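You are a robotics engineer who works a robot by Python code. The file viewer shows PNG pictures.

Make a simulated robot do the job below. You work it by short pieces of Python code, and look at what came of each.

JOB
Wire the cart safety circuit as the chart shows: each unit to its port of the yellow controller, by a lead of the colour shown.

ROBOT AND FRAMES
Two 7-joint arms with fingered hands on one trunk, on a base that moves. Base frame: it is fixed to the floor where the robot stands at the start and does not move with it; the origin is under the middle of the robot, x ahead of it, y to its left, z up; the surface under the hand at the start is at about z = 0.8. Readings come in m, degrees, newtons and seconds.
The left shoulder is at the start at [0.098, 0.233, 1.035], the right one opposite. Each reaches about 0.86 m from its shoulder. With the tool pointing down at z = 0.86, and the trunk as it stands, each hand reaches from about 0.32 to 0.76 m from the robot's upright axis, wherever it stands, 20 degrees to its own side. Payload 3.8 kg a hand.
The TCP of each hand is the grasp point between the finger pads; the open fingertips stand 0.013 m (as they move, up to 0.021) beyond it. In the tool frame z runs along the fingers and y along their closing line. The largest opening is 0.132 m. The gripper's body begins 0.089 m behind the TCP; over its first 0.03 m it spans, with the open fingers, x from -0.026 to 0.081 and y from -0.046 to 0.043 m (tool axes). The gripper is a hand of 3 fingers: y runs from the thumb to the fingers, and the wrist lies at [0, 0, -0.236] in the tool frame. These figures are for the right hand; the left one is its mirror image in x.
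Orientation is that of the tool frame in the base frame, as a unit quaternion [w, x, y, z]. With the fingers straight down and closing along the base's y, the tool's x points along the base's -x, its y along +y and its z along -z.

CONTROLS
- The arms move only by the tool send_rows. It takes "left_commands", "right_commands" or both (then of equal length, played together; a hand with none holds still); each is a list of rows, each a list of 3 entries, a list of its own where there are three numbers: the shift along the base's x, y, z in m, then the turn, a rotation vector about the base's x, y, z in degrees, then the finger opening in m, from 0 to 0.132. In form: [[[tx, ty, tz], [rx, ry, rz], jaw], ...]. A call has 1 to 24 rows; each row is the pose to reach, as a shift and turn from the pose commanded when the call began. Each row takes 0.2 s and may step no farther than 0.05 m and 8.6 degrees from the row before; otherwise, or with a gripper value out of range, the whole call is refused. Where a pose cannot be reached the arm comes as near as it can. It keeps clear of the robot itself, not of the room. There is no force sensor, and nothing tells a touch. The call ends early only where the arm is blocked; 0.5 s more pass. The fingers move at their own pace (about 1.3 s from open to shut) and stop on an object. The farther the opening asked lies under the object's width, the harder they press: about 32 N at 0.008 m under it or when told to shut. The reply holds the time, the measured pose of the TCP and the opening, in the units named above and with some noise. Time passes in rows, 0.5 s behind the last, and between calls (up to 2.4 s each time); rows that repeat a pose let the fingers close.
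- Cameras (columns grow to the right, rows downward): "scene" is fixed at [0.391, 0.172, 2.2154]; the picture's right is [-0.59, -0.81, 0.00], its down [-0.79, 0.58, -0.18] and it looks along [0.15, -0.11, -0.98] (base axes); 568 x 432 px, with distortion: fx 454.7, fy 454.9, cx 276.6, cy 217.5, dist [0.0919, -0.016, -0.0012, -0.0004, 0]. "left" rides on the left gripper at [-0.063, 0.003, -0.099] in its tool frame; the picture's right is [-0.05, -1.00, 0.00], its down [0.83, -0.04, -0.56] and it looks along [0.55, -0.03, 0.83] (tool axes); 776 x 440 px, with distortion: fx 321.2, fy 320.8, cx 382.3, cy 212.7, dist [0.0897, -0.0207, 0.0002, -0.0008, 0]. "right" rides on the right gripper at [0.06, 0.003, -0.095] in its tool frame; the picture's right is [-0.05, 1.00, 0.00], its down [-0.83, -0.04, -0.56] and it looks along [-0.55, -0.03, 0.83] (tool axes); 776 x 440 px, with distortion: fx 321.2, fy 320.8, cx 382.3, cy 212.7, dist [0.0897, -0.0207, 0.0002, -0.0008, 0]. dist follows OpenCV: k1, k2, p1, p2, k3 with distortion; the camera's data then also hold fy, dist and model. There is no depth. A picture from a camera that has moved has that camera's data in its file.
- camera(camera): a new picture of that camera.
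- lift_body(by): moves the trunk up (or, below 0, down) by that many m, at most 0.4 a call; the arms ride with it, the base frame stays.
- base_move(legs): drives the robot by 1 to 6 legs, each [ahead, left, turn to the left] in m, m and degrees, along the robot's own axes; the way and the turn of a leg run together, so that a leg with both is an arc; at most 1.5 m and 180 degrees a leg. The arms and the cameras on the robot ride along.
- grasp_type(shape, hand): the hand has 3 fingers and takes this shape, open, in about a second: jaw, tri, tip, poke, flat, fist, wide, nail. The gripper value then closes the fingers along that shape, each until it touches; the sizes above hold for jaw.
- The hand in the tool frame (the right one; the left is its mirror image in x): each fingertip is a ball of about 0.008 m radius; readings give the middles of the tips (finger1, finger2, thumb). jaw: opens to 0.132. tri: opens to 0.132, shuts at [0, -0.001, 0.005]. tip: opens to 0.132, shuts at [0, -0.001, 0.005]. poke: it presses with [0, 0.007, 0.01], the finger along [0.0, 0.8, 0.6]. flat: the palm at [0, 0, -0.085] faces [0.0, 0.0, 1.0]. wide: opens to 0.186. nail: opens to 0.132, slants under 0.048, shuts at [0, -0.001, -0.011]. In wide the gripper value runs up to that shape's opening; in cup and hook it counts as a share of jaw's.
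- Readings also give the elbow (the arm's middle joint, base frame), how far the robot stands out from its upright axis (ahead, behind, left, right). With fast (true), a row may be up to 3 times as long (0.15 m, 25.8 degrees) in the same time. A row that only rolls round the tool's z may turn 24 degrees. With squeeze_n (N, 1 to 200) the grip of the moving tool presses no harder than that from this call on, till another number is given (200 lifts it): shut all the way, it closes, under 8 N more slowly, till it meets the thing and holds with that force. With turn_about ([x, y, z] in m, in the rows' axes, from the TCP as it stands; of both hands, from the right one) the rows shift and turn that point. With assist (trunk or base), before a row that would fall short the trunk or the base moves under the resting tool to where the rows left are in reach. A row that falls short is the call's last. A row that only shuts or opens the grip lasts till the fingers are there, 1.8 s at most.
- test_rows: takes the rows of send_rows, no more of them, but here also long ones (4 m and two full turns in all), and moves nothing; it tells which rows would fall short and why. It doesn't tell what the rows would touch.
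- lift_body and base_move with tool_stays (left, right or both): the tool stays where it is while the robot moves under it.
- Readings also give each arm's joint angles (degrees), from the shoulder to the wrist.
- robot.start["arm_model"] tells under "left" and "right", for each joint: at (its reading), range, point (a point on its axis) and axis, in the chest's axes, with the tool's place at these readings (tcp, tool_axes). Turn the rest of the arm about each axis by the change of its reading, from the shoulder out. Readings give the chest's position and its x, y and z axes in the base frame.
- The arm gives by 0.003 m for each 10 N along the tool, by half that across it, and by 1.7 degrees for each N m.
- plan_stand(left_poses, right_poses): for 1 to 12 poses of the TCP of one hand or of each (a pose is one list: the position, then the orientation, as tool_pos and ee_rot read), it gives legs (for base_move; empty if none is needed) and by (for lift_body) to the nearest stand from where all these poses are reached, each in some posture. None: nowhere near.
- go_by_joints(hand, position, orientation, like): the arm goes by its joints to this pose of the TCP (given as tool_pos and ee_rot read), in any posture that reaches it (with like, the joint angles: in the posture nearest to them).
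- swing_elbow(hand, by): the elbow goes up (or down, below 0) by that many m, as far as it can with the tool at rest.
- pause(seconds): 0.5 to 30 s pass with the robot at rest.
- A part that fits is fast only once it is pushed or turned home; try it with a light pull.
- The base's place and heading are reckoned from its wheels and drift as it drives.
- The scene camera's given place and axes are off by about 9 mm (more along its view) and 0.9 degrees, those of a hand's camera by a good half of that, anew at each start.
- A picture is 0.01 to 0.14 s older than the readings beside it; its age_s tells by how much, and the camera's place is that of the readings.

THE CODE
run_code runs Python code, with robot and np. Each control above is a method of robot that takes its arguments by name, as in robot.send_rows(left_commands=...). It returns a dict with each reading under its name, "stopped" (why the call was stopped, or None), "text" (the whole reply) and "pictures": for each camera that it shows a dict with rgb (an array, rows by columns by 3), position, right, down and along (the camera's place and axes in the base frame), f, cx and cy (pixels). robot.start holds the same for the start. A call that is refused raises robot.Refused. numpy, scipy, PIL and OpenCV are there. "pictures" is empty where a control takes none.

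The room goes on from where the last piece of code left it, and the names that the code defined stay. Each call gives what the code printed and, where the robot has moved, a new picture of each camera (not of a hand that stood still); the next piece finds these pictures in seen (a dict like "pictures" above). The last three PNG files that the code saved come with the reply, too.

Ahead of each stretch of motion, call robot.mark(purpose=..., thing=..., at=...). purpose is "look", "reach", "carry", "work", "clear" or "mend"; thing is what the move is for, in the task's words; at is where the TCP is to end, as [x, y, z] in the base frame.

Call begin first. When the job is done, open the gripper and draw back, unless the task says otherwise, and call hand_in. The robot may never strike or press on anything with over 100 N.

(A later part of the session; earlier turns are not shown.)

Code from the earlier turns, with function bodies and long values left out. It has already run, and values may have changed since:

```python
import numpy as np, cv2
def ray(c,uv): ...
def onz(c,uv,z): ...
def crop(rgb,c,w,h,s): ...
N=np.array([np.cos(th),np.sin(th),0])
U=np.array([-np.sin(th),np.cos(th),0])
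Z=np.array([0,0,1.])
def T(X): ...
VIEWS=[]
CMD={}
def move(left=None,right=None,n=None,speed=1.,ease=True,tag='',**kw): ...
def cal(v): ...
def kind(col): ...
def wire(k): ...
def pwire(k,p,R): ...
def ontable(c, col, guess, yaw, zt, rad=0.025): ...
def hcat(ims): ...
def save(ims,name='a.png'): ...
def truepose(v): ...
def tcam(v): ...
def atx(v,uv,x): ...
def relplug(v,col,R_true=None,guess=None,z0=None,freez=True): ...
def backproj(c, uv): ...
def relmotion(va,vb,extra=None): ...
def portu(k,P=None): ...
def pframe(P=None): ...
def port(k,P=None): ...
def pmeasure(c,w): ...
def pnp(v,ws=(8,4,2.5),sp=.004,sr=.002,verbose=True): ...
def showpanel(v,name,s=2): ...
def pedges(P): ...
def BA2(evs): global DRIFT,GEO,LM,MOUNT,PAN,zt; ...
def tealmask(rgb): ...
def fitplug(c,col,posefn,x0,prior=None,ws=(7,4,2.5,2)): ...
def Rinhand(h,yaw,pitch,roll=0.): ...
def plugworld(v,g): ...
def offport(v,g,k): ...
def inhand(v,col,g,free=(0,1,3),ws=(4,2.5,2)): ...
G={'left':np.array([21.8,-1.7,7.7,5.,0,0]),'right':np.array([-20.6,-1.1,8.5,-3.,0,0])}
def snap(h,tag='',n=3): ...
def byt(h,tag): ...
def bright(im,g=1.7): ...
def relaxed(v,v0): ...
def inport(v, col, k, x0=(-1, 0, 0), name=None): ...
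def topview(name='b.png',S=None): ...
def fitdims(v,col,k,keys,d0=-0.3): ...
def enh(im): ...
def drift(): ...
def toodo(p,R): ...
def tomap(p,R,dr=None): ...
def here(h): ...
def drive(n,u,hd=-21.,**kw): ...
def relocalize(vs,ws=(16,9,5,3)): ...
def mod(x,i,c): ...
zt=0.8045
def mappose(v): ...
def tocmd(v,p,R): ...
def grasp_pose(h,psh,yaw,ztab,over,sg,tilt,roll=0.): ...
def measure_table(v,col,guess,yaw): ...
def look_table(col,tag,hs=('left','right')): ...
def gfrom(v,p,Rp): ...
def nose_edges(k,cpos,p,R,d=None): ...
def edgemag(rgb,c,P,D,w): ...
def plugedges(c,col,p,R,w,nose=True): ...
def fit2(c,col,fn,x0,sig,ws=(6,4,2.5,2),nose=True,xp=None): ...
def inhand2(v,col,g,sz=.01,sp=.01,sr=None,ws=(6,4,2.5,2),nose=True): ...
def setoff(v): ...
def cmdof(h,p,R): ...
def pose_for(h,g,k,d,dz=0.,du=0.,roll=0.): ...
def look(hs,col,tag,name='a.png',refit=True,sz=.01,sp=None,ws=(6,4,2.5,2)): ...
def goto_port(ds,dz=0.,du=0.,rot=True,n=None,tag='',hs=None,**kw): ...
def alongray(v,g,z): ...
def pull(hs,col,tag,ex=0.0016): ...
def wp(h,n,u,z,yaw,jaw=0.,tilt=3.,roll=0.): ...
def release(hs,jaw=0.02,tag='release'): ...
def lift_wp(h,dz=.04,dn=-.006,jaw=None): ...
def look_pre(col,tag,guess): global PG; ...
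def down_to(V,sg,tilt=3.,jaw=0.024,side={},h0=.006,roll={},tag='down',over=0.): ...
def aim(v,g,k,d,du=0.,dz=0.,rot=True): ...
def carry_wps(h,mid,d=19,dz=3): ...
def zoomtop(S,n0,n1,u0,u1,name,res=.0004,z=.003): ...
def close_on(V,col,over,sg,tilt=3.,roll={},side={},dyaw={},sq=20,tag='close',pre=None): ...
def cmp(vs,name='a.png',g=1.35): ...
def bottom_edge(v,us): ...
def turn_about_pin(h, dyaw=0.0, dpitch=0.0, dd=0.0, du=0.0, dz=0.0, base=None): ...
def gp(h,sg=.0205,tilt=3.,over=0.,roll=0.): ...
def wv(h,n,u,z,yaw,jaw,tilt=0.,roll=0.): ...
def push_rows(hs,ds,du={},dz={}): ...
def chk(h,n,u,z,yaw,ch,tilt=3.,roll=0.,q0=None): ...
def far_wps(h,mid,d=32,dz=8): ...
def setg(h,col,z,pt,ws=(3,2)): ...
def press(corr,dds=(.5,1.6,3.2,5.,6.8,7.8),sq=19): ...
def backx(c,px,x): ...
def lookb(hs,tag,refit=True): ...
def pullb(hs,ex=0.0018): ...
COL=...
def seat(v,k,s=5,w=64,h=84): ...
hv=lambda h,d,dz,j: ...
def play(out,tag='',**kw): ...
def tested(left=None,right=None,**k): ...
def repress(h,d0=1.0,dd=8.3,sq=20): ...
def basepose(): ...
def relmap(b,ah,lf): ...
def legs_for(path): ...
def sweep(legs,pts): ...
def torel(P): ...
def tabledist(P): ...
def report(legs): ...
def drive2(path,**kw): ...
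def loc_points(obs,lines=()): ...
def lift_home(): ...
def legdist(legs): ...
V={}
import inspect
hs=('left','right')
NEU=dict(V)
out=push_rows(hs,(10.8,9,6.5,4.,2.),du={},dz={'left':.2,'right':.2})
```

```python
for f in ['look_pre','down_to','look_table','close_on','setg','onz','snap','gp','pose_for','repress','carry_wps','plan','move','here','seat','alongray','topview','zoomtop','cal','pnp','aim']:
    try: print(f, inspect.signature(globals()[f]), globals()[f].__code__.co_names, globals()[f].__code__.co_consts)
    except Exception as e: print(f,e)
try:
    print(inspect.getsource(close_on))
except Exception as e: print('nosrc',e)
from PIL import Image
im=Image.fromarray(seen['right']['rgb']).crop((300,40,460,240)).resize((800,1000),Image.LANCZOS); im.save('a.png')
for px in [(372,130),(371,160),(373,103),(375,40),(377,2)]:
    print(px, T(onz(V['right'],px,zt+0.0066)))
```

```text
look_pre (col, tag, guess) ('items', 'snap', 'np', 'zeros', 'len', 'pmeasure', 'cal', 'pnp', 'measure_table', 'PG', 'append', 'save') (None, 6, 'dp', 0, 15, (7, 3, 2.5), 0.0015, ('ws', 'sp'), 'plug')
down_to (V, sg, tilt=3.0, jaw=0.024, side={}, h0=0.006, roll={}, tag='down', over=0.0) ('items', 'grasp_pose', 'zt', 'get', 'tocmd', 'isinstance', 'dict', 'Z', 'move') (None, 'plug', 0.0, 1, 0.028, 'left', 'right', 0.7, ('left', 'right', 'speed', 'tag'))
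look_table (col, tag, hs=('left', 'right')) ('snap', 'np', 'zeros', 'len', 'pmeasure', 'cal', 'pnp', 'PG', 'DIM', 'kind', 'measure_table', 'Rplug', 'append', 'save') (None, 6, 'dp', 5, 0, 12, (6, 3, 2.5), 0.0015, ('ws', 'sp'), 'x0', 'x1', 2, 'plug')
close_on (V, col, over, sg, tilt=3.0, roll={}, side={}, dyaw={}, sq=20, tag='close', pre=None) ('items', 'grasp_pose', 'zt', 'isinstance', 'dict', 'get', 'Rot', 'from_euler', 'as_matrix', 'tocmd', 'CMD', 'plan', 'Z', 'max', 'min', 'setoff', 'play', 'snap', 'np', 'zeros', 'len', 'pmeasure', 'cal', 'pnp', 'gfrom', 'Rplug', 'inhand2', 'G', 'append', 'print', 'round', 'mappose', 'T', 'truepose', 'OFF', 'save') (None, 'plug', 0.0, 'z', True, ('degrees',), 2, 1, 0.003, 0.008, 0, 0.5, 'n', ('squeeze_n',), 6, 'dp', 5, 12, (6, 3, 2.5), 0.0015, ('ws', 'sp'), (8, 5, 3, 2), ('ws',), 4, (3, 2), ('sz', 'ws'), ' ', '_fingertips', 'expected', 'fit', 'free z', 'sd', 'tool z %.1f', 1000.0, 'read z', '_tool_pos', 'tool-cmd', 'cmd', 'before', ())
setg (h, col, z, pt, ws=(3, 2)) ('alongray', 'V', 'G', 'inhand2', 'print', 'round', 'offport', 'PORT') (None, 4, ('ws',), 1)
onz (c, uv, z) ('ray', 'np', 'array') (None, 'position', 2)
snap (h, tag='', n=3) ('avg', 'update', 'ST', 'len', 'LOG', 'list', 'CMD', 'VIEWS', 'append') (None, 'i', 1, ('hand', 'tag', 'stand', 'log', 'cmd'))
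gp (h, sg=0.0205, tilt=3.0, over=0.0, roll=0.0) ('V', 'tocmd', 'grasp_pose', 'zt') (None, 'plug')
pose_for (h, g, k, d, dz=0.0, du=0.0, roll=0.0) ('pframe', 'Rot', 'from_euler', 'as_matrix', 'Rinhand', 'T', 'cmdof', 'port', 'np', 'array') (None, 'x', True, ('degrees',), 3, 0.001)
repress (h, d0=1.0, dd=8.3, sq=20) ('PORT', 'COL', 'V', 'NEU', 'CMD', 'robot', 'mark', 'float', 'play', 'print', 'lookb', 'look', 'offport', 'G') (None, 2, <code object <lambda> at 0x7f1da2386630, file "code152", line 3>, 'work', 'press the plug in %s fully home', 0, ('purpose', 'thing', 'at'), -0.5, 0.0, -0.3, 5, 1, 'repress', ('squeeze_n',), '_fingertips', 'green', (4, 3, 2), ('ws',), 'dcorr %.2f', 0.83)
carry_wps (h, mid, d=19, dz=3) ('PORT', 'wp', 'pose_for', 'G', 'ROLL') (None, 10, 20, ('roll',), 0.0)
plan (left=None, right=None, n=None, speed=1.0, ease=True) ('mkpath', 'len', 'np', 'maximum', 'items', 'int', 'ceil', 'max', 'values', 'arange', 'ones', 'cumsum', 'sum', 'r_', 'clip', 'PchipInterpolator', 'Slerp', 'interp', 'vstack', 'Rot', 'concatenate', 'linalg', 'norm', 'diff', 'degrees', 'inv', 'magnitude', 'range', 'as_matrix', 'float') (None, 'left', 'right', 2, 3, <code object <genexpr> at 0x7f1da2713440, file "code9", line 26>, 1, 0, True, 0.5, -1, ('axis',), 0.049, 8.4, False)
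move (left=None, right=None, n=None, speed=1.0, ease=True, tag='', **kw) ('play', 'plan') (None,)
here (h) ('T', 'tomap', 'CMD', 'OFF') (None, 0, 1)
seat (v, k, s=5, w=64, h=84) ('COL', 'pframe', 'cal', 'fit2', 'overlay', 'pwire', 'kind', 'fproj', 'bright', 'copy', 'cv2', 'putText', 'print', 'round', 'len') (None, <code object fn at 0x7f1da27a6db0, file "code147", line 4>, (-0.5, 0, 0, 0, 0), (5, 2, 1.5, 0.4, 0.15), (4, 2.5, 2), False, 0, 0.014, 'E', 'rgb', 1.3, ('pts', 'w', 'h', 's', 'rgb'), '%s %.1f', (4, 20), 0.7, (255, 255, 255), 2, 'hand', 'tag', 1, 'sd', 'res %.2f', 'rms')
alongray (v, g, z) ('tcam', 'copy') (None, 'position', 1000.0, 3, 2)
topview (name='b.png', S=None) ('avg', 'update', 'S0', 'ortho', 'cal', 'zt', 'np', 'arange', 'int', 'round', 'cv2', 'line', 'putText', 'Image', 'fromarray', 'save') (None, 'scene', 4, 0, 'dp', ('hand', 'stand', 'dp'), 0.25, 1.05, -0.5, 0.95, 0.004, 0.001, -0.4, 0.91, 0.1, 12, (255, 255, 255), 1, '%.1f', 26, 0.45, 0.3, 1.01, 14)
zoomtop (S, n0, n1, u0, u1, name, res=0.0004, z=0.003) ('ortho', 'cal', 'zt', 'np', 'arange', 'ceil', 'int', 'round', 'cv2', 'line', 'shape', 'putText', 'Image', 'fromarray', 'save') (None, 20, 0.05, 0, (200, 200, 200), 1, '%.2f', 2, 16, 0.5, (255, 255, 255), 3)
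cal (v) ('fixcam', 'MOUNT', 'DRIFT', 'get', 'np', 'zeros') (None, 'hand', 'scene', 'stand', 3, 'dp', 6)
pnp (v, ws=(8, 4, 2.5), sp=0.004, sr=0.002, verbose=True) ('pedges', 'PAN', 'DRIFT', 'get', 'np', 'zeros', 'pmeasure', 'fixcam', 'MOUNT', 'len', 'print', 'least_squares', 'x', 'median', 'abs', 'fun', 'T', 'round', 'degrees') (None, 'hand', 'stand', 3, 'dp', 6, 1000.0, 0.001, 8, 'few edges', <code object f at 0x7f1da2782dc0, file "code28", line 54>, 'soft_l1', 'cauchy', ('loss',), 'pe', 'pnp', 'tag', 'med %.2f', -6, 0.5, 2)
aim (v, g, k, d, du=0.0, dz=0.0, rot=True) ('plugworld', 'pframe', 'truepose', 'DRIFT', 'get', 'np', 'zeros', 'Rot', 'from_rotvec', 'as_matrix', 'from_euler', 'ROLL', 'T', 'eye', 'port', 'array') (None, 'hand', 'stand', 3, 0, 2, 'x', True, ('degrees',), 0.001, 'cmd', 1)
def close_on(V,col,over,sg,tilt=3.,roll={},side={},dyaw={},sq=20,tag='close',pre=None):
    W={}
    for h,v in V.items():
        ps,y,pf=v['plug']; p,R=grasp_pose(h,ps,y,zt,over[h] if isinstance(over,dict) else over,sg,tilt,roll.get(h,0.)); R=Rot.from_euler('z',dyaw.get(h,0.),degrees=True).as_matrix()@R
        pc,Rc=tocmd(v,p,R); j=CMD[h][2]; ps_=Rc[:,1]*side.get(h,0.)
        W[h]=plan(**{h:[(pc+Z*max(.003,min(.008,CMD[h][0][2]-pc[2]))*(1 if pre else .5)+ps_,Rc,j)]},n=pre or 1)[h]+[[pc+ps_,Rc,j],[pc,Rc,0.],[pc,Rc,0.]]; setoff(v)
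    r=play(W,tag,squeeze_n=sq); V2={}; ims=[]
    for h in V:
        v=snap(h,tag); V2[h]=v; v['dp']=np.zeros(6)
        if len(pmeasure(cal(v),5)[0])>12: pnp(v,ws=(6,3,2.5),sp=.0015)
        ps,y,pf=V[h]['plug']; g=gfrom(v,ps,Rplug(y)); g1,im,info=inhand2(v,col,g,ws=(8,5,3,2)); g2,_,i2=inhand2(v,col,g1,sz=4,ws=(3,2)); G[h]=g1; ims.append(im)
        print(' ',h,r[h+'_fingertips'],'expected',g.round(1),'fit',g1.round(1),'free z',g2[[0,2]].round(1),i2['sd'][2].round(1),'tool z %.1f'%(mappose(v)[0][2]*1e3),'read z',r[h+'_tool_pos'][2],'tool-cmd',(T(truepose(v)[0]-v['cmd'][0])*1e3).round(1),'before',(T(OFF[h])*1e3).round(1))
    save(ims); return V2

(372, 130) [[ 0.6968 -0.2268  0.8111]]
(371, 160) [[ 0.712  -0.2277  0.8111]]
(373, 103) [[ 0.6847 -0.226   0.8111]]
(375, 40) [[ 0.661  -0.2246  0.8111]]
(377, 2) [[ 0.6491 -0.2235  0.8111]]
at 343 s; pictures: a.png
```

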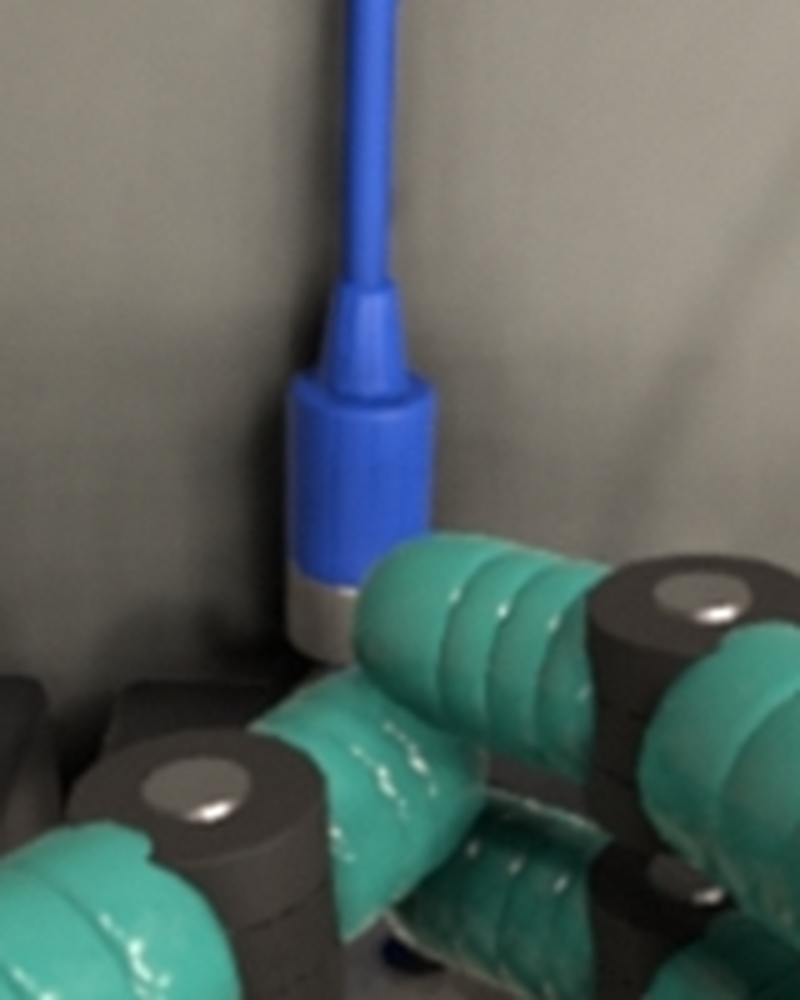

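```python
print({k:(T(port(k))*1e3).round(1).tolist() for k in COL})
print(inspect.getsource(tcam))
for i,v in enumerate(VIEWS[-40:]): print(len(VIEWS)-40+i,v['hand'],v['tag'],round(v['cmd'][2],4),end=' | ')
v=V['right']; tc=tcam(v)
def ytz(v,px,x):
    c=tcam(v); d=ray(c,px); d=np.array(d).reshape(-1); p=np.array(c['position']); t=(x-p[0])/d[0]; return (p+t*d)*1e3
for nm,px,xs in [('thumb knuckle',(245,243),(0.010,0.012)),('thumb distal',(340,198),(0.008,0.010)),('f knuckle',(520,200),(0.022,0.024)),('f distal',(440,160),(0.020,0.022))]:
    for x in xs: print(nm,x,ytz(v,px,x).round(1))
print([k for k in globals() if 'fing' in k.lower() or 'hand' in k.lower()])
```

```text
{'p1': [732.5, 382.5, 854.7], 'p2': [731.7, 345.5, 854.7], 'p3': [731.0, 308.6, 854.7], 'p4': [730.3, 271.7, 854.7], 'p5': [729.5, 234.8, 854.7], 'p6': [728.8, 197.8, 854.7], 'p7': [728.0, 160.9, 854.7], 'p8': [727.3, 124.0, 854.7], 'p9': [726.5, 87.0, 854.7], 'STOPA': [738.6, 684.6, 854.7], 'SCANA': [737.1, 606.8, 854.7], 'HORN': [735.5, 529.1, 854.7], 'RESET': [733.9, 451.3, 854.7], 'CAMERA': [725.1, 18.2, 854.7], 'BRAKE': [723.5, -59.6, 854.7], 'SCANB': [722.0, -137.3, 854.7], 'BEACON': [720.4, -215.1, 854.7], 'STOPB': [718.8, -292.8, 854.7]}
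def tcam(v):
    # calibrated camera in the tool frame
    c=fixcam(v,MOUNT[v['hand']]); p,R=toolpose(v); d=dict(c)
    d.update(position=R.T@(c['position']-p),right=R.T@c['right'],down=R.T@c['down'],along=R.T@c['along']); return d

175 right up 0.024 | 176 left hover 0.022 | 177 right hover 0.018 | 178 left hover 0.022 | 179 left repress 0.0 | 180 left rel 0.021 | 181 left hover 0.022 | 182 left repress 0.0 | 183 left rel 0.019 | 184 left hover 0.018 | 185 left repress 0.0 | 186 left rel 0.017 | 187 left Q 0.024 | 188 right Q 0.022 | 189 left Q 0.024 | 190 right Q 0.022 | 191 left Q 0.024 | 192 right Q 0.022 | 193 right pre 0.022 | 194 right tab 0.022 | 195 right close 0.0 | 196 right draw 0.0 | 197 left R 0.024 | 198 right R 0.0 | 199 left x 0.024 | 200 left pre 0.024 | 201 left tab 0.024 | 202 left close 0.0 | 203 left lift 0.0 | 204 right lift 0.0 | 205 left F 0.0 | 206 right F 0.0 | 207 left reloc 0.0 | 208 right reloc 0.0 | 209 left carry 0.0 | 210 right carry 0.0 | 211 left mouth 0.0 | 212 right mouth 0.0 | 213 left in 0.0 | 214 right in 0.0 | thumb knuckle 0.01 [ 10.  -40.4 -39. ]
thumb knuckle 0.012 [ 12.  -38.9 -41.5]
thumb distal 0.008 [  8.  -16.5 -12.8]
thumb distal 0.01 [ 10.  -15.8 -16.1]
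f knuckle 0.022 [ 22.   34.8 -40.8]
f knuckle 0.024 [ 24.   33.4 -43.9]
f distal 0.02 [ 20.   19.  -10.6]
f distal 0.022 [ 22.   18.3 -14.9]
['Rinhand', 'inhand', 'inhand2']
at 343 s; pictures: none, as the robot has not moved
```

```python
robot.mark(purpose='work',thing='press the blue plug home in port 9',at=[float(x) for x in CMD['left'][0]+pframe()[1][:,0]*.006])
press({'left':(-1.,-1.,-.3,.3)})
look(('left',),'blue','press',ws=(4,3,2))
```

```text
press left rows 6 cmd [0.7287 0.0774 0.8589] read [0.7223 0.0768 0.8605] open 0.0085 q [121.  49. -78.  76.  91. -98. -42.]
{'left': [[-0.0117, 0.0099, 0.0051], [0.0122, 0.0111, 0.0044], [-0.0002, -0.0125, 0.0029]]}
   left 52 g [19.1 -2.2  6.   5.7  3.   0. ] res 0.30 OFF PORT [-0.5  0.2  0.8  0.7 -1.4  9.4] | free z,pitch [6.8 1.3] [0.6 1.5] | tool-cmd [-4.9 -1.2  2. ]
at 345 s; pictures: scene, left, a.png
```

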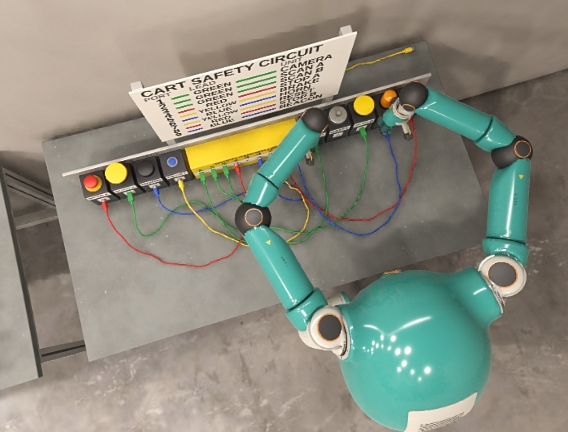

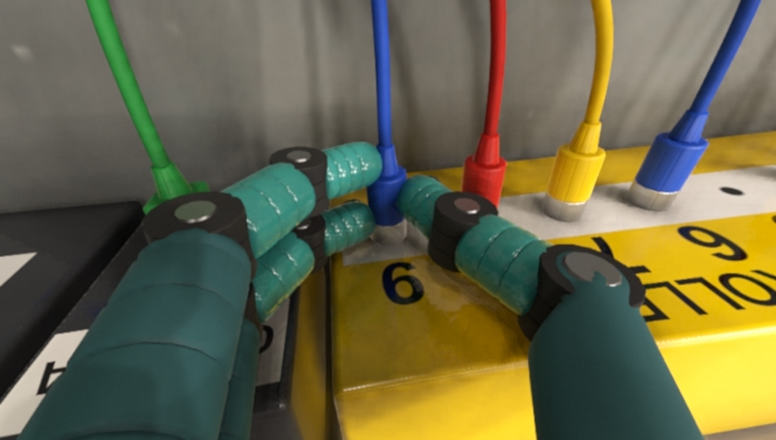

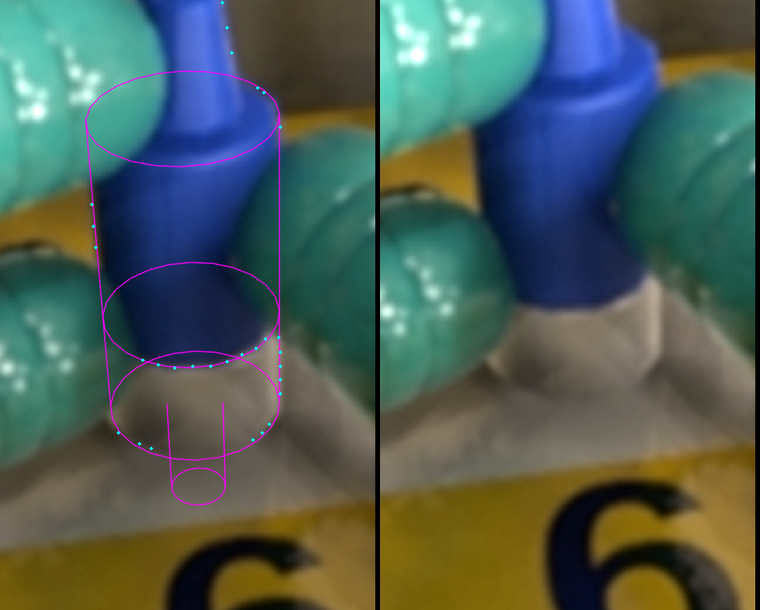

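```python
robot.mark(purpose='work',thing='light pull on the blue plug in port 9',at=[float(x) for x in CMD['left'][0]-pframe()[1][:,0]*.007])
pull(('left',),'blue','pull')
# the fallen plug, from the picture the right hand already has
v=V['right']; c=cal(v)
gs=onz(c,(372,133),zt+0.00725)[0]; print(T(gs), T(onz(c,(376,20),zt+0.003)[0]))
Vr=look_pre('blue','pre',{'right':(gs,-2.)})
```

```text
pull left rows 2 cmd [0.7219 0.077  0.8592] read [0.7221 0.0772 0.8602] open 0.0085 q [121.  50. -77.  77.  91. -98. -41.]
   left 54 g [19.7 -2.2  6.   5.7  3.   0. ] res 0.38 OFF PORT [-0.6  0.2  0.9  0.7 -0.9  9.3] | free z,pitch [6.9 1.6] [0.6 1.4] | tool-cmd [ 1.2 -0.8  1.6]
   pull left [ 0.9 -0.  -0.1]
[ 0.6909 -0.2211  0.8117] [ 0.6426 -0.2193  0.8075]
pnp right pre 127 med 0.10 dp [ 0.78 -0.88 -0.31] [0.04 0.03 0.01]
  right on table [ 710.7 -222.   811.8] -2.3 free [ 711.4 -222.   810.3   -2.3] tool [ 698.  -214.3  861.3]
at 345 s; pictures: scene, a.png
```

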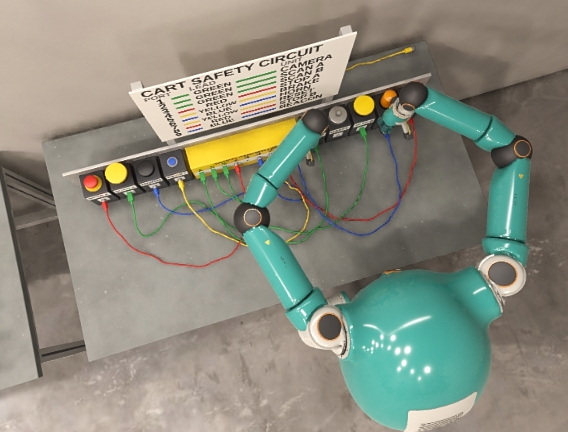

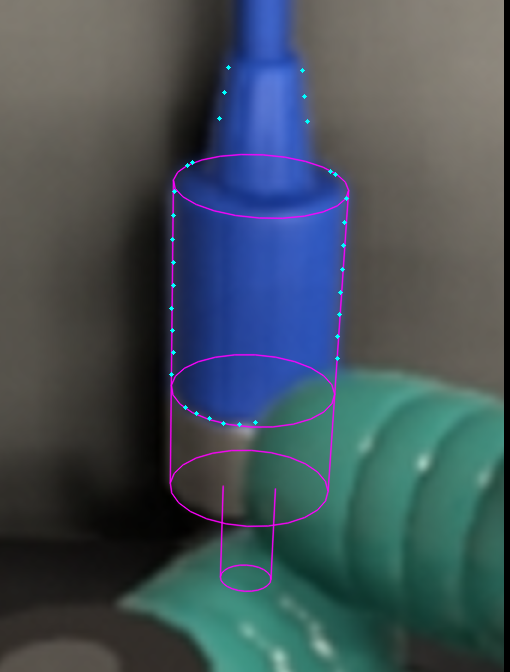

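```python
robot.mark(purpose='clear',thing='blue plug in port 9',at=[float(x) for x in CMD['left'][0]+Z*.04])
release(('left',),{'left':0.019})
v=Vr['right']; ps,y,pf=v['plug']
p,R=grasp_pose('right',ps,y,zt,0.,0.0203,3.,0.); pc,Rc=tocmd(v,p,R)
robot.mark(purpose='mend',thing='fallen blue plug below BEACON',at=[float(x) for x in pc])
WR=[(pc+Z*.032,Rc,0.024),(pc+Z*.007,Rc,0.024)]
WL=[lift_wp('left',.02,-.002),lift_wp('left',.045,-.008)]
play(tested(WL,WR,speed=.5),'down')
Vr=look_table('blue','tab',('right',))
vl=snap('left','rel'); vl['dp']=np.zeros(6); pnp(vl,verbose=False)
Image.fromarray(hcat([seat(vl,k) for k in ('p9','p8','p7')])).save('b.png')
```

```text
release left rows 2 cmd [0.7229 0.077  0.8591] read [0.7216 0.0772 0.859 ] open 0.0202 q [121.  50. -77.  77.  90. -98. -41.]
down left rows 4 cmd [0.7149 0.077  0.9041] read [0.7139 0.0768 0.9055] open 0.02 q [ 124.   51.  -75.   78.   93. -102.  -41.]
down right rows 4 cmd [ 0.6962 -0.2294  0.8257] read [ 0.6967 -0.2307  0.8248] open 0.0231 q [108.  57. -66.  85.  87. -93. -37.]
pnp right tab 72 med 0.12 dp [-0.08 -0.45 -0.43] [-0.05 -0.03 -0.08]
  right on table [ 710.3 -222.4  811.8] -2.0 free [ 711.2 -222.4  810.6   -2. ] tool [ 689.1 -220.4  826.1]
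p9 left rel [ 0.2 -0.6 -0.4  0.4  0. ] 0.31 32 res 0.18
p8 left rel [ 0.1 -0.6 -0.2  0.4  0. ] 0.29 30 res 0.20
p7 left rel [-0.  -0.8  0.5  0.3  0. ] 0.28 28 res 0.22
at 348 s; pictures: scene, right, left, a.png, b.png
```

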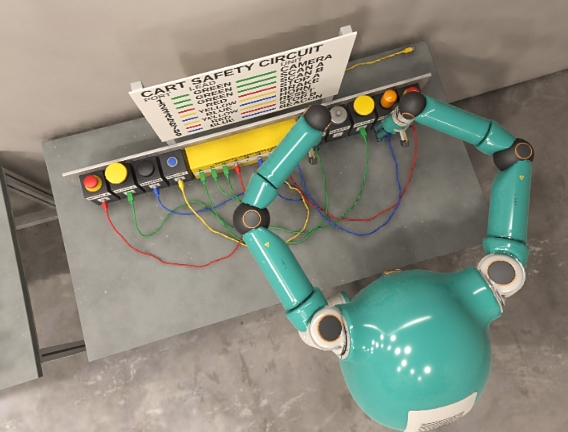

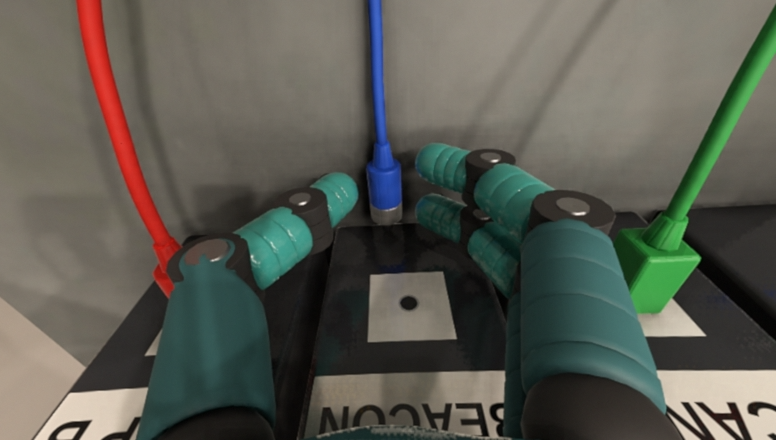

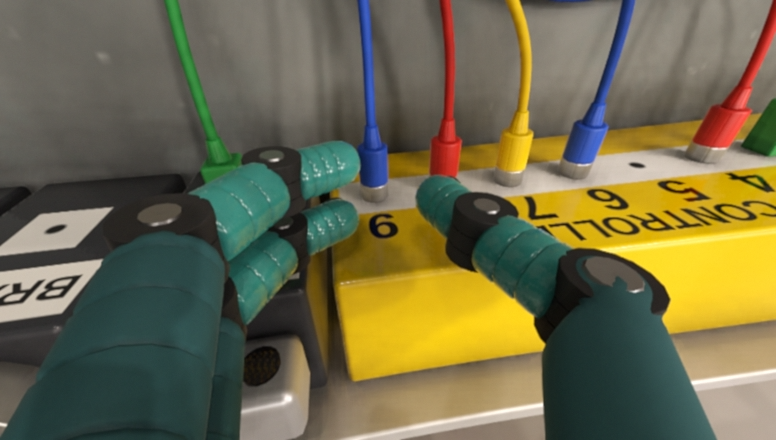

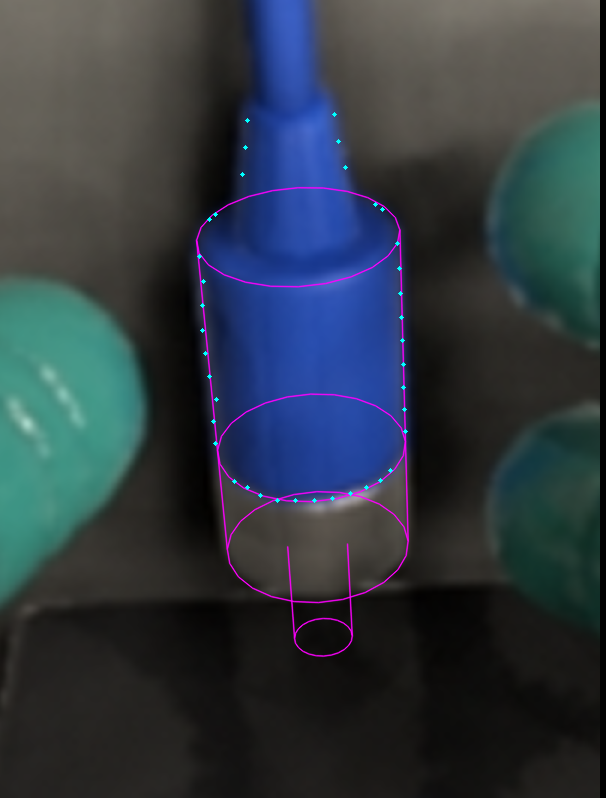

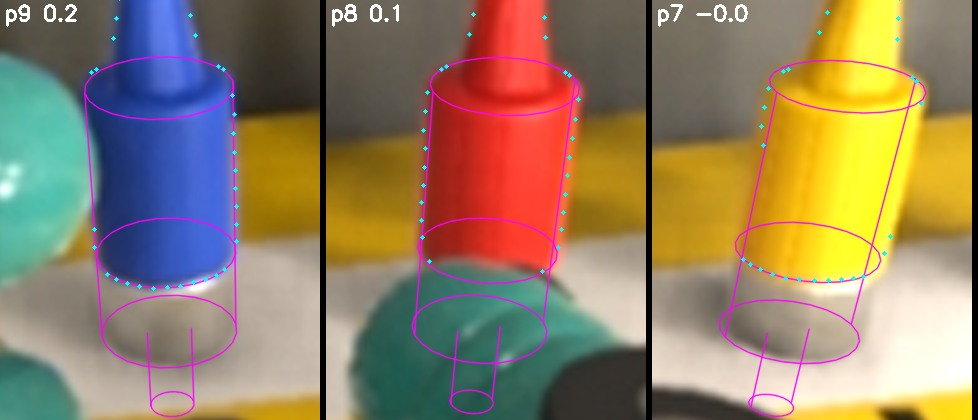

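```python
V2=close_on(Vr,'blue',0.0032,0.0203,3.,roll={},sq=8)
V={'right':V2['right']}
Image.fromarray(bright(crop(V['right']['rgb'],(387,225),80,130,6),2.0)).save('b.png')
```

```text
close right rows 4 cmd [ 0.6969 -0.2302  0.8146] read [ 0.6968 -0.2297  0.815 ] open 0.0087 q [108.  57. -66.  85.  86. -92. -37.]
pnp right close 73 med 0.11 dp [ 0.13 -2.04  0.81] [ 0.09 -0.01 -0.07]
  right [[0.0121, 0.012, 0.0046], [-0.0115, 0.0139, 0.0058], [-0.0003, -0.0139, 0.0048]] expected [-19.9   0.    6.9   0.1   2.9  -0.1] fit [-19.8  -1.    6.9  -4.4   2.9  -0.1] free z [-20.5   7.8] 1.0 tool z 817.5 read z 0.815 tool-cmd [ 1.1 -1.   3. ] before [ 0.8 -0.5  0.4]
at 350 s; pictures: scene, right, a.png, b.png
```

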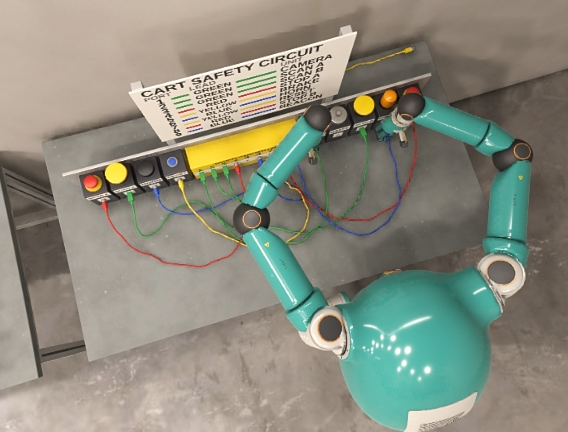

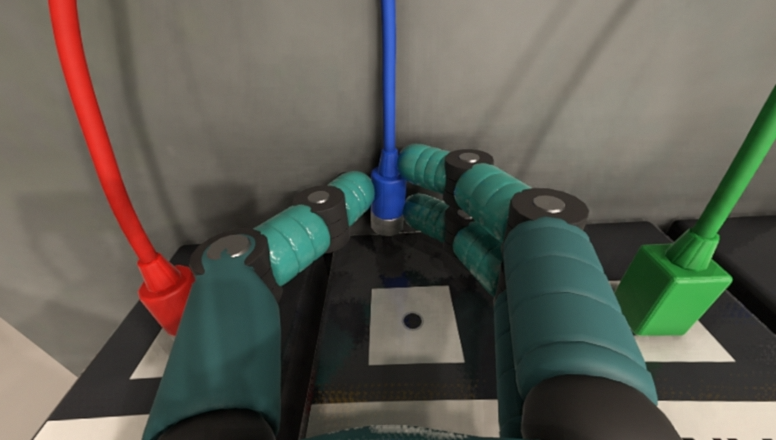

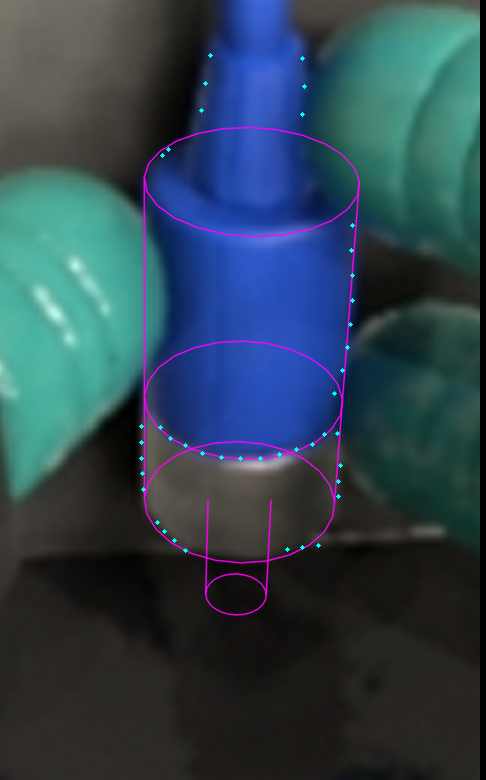

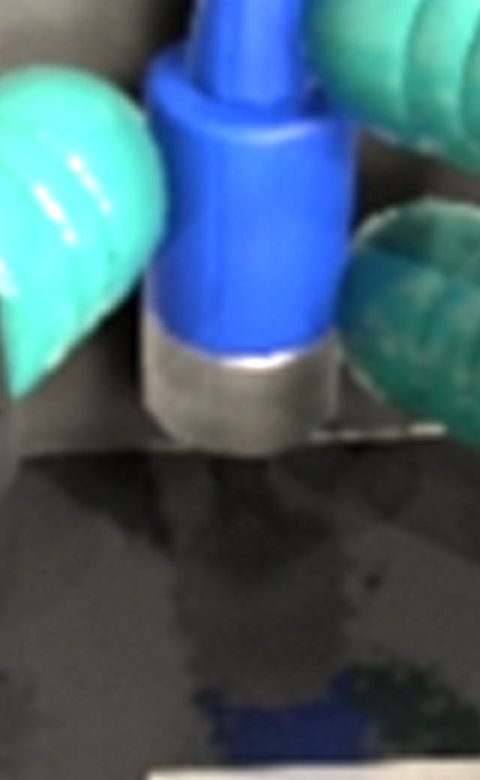

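```python
h='right'
p,R,_=CMD[h]
pe,Re=pose_for(h,G[h],'BEACON',13.5,0.3)
robot.mark(purpose='mend',thing='blue plug back up to the BEACON socket',at=[float(x) for x in pe])
A=tested(None,[(p+Z*.010-N*.004,R,0.),(*pose_for(h,G[h],'BEACON',16,-12),0.),(pe,Re,0.)],n=6)
A[h]=[[p+Z*.002,R,0.],[p+Z*.004-N*.0005,R,0.]]+[a for a in A[h] if a[0][2]>p[2]+.005]
r=play(A,'up'); print(r['right_fingertips'])
look((h,),'blue','mouth')
```

```text
up right rows 7 cmd [ 0.694  -0.2239  0.8604] read [ 0.6945 -0.2244  0.8589] open 0.0081 q [112.  57. -65.  85.  90. -96. -41.]
[[0.0121, 0.012, 0.0046], [-0.0116, 0.0125, 0.005], [-0.0002, -0.0117, 0.0037]]
   right 140 g [-20.   -1.2   6.9  -6.1   2.9  -0.1] res 0.33 OFF PORT [-12.6  -0.3   0.9  -1.9  -0.   -0.3] | free z,pitch [8.8 1.3] [0.9 2.1] | tool-cmd [ 1.5 -0.7  1. ]
at 352 s; pictures: scene, right, a.png
```

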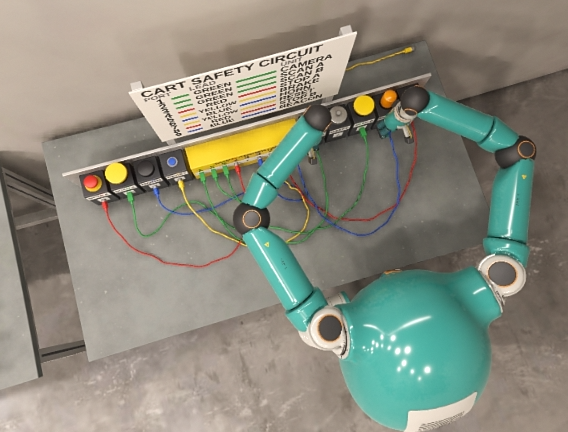

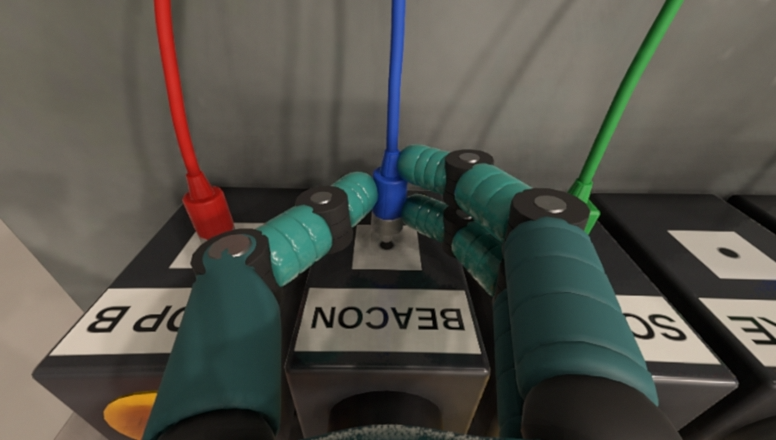

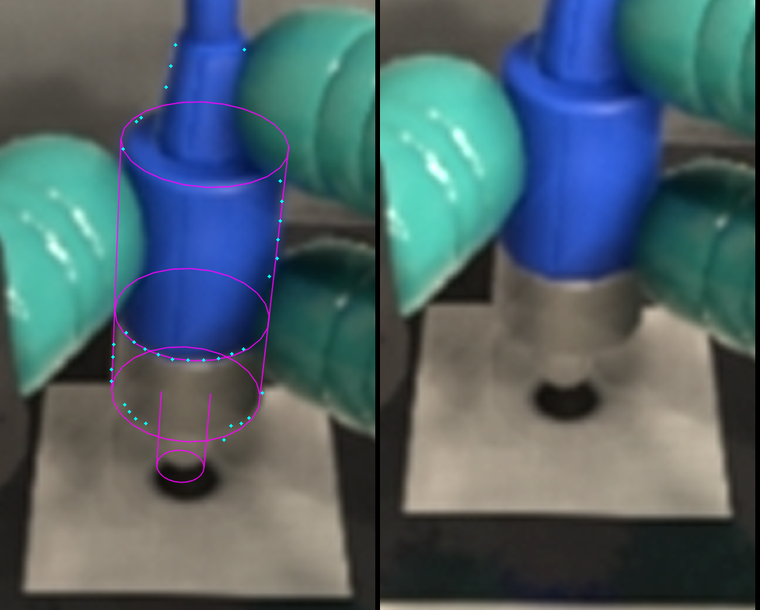

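```python
setg('right','blue',7.3,2.7)
NEU['right']=V['right']
robot.mark(purpose='work',thing='blue plug into the BEACON socket',at=[float(x) for x in aim(V[h],G[h],'BEACON',0)[0]])
W={h:[[*aim(V[h],G[h],'BEACON',d,dz=.2),0.] for d in (11.5,10.2,8.6,7.,5.6)]}
r=play(W,'in'); print(r['right_fingertips'])
look((h,),'blue','in')
```

```text
right [-20.2  -1.2   7.3  -6.2   2.7  -0.1] [-12.3  -0.3   0.5  -2.   -0.2  -0.3]
in right rows 5 cmd [ 0.7007 -0.2246  0.8601] read [ 0.6998 -0.2256  0.8578] open 0.0068 q [112.  57. -65.  84.  90. -95. -44.]
[[0.0121, 0.012, 0.0046], [-0.0116, 0.0125, 0.005], [-0.0006, -0.0121, 0.0049]]
   right 140 g [-19.9  -1.7   7.3  -7.4   2.7  -0.1] res 0.14 OFF PORT [-7.5  0.  -0.4 -1.2 -0.2  0.1] | free z,pitch [8.3 3.7] [0.8 1.5] | tool-cmd [-0.1  0.   0.5]
at 353 s; pictures: scene, right, a.png
```

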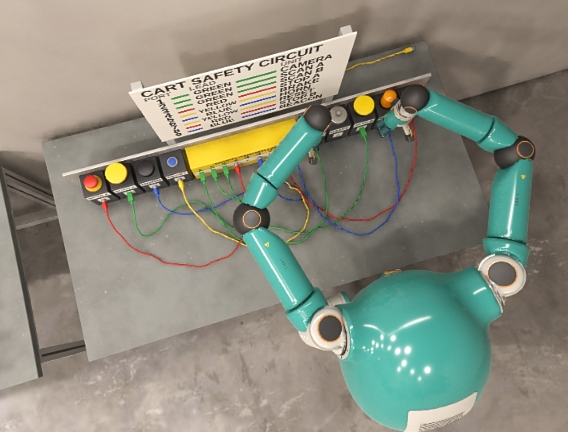

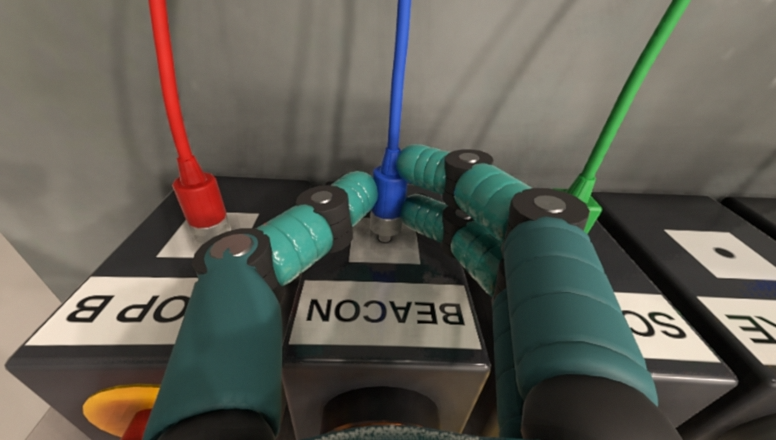

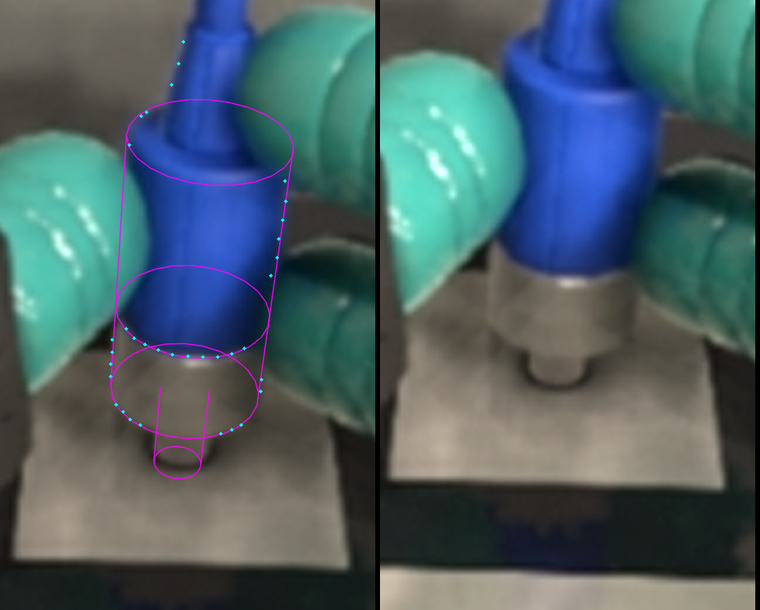

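```python
W={h:[turn_about_pin(h,1.2*k,0,dd,0,.3*k) for dd,k in ((1.2,.5),(2.5,1),(3.6,1))]}
r=play(W,'in'); print(r['right_fingertips'])
look((h,),'blue','in')
```

```text
in right rows 3 cmd [ 0.7043 -0.2253  0.8604] read [ 0.7019 -0.2245  0.8586] open 0.0068 q [112.  56. -65.  83.  89. -95. -46.]
[[0.0121, 0.012, 0.0046], [-0.0116, 0.0125, 0.005], [-0.0006, -0.0121, 0.0049]]
   right 140 g [-19.4  -1.9   7.3  -8.    2.7  -0.1] res 0.18 OFF PORT [-5.5 -0.3 -0.5 -0.7 -0.3 -0.2] | free z,pitch [8.2 3.4] [0.8 1.5] | tool-cmd [-1.2  0.1  0.2]
at 354 s; pictures: scene, a.png
```

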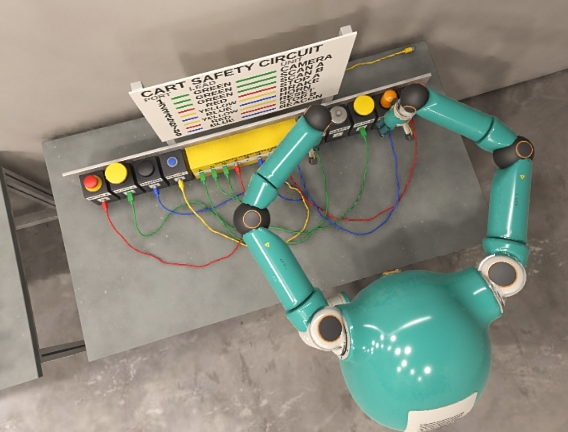

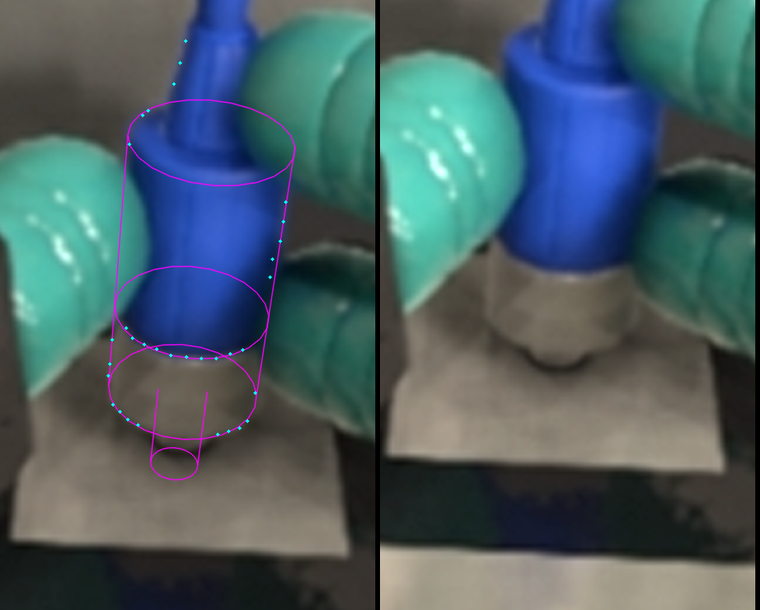

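```python
robot.mark(purpose='work',thing='press the blue plug home in BEACON',at=[float(x) for x in CMD[h][0]+pframe()[1][:,0]*.006])
press({'right':(.8,-.8,.2,.4)})
look((h,),'blue','press',ws=(4,3,2))
```

```text
press right rows 6 cmd [ 0.7121 -0.2256  0.8611] read [ 0.7073 -0.2267  0.8596] open 0.0068 q [112.  55. -65.  80.  90. -96. -49.]
{'right': [[0.0121, 0.012, 0.0046], [-0.0116, 0.0125, 0.005], [0.0001, -0.0111, 0.0036]]}
   right 130 g [-19.1  -1.4   7.3  -7.9   2.7  -0.1] res 0.18 OFF PORT [-0.6 -0.2  0.2  0.4 -1.1 -0.1] | free z,pitch [8.2 3.1] [0.8 1.9] | tool-cmd [-3.7 -0.6  0.4]
at 355 s; pictures: scene, right, a.png
```

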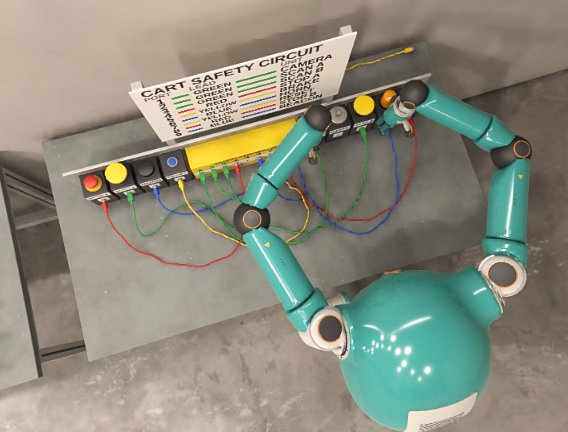

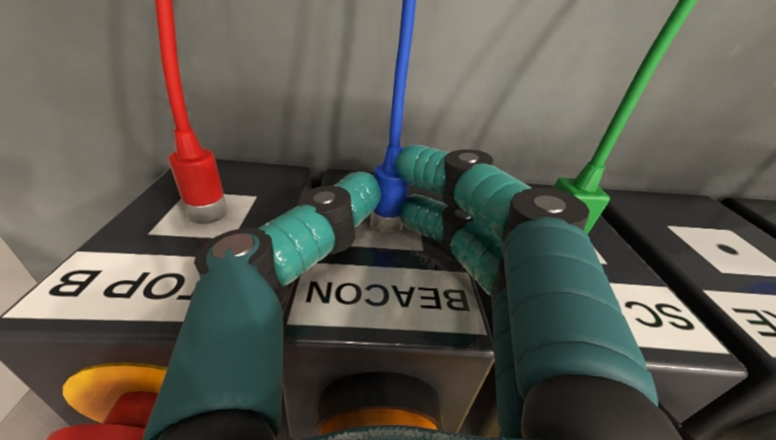

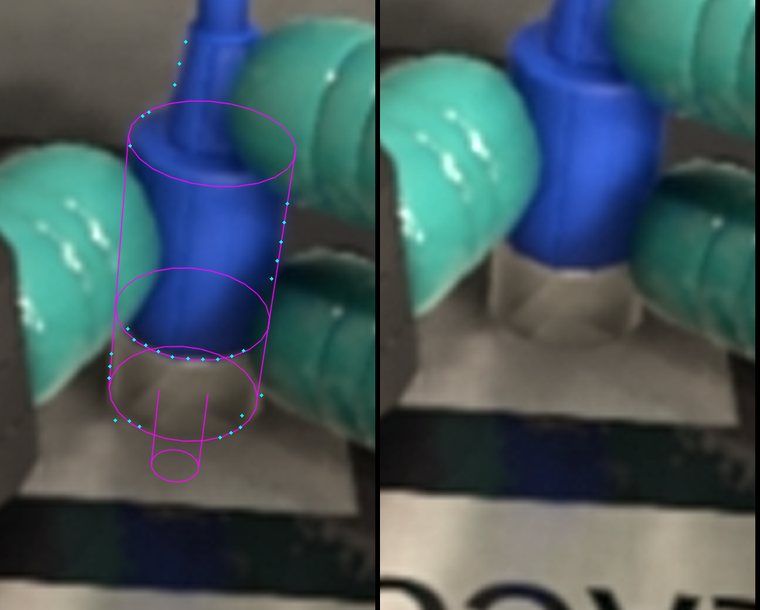

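```python
r=play({h:[turn_about_pin(h,0,0,dd,0,0) for dd in (.9,1.7)]},'press'); look((h,),'blue','press',ws=(4,3,2))
robot.mark(purpose='work',thing='light pull on the blue plug in BEACON',at=[float(x) for x in CMD[h][0]-pframe()[1][:,0]*.008])
pull((h,),'blue','pull')
```

```text
press right rows 2 cmd [ 0.7138 -0.2256  0.8611] read [ 0.7077 -0.2264  0.8599] open 0.0068 q [113.  55. -65.  79.  90. -96. -49.]
   right 131 g [-18.8  -1.6   7.3  -8.5   2.7  -0.1] res 0.26 OFF PORT [-0.6 -0.2  0.3 -0.2 -1.3 -0.1] | free z,pitch [8.5 2.9] [0.8 1.6] | tool-cmd [-5.1 -0.4  0.6]
pull right rows 2 cmd [ 0.7056 -0.2253  0.8607] read [ 0.7074 -0.2271  0.8595] open 0.0067 q [112.  56. -65.  81.  90. -96. -48.]
   right 135 g [-19.5  -1.3   7.3  -7.8   2.7  -0.1] res 0.28 OFF PORT [-0.6 -0.3  1.1  0.3 -0.7  0. ] | free z,pitch [9.  1.5] [0.9 2. ] | tool-cmd [ 2.3 -1.   1.5]
   pull right [ 0.8 -0.3  0.5]
at 357 s; pictures: scene, a.png
```

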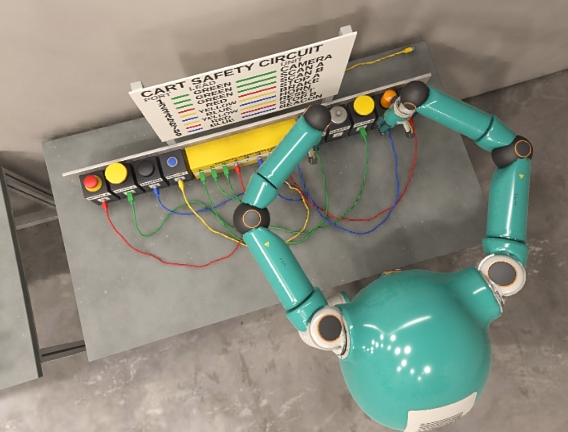

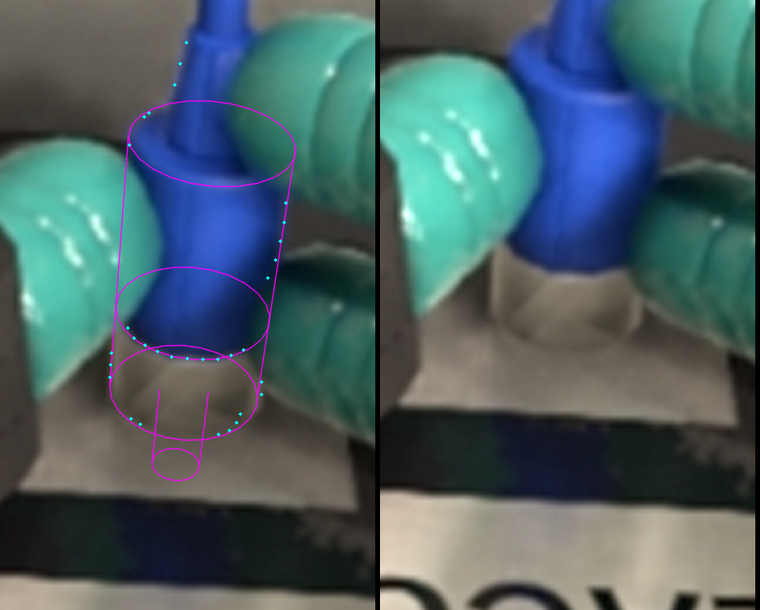

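```python
robot.mark(purpose='clear',thing='blue plug in BEACON',at=[float(x) for x in CMD[h][0]+Z*.045])
release((h,),0.024)
move(right=[lift_wp(h,.02,-.002),lift_wp(h,.045,-.010)],n=3,tag='up')
vr=snap('right','rel'); vr['dp']=np.zeros(6); pnp(vr,verbose=False)
Image.fromarray(hcat([seat(vr,k) for k in ('STOPB','BEACON','SCANB')])).save('a.png')
S=topview('b.png')
```

```text
release right rows 2 cmd [ 0.7064 -0.2256  0.8612] read [ 0.7073 -0.2272  0.8594] open 0.0258 q [112.  56. -65.  81.  90. -96. -48.]
up right rows 3 cmd [ 0.6964 -0.2256  0.9062] read [ 0.697  -0.2267  0.9041] open 0.025 q [ 116.   57.  -63.   82.   92. -100.  -47.]
STOPB right rel [ 0.4 -0.2  0.  -0.1  0. ] 0.29 39 res 0.09
BEACON right rel [ 0.3  0.4 -0.1  0.   0. ] 0.31 39 res 0.11
SCANB right rel [-0.6 -1.4 -0.7  0.1  0. ] 0.28 17 res 0.18
at 359 s; pictures: scene, right, a.png, b.png
```

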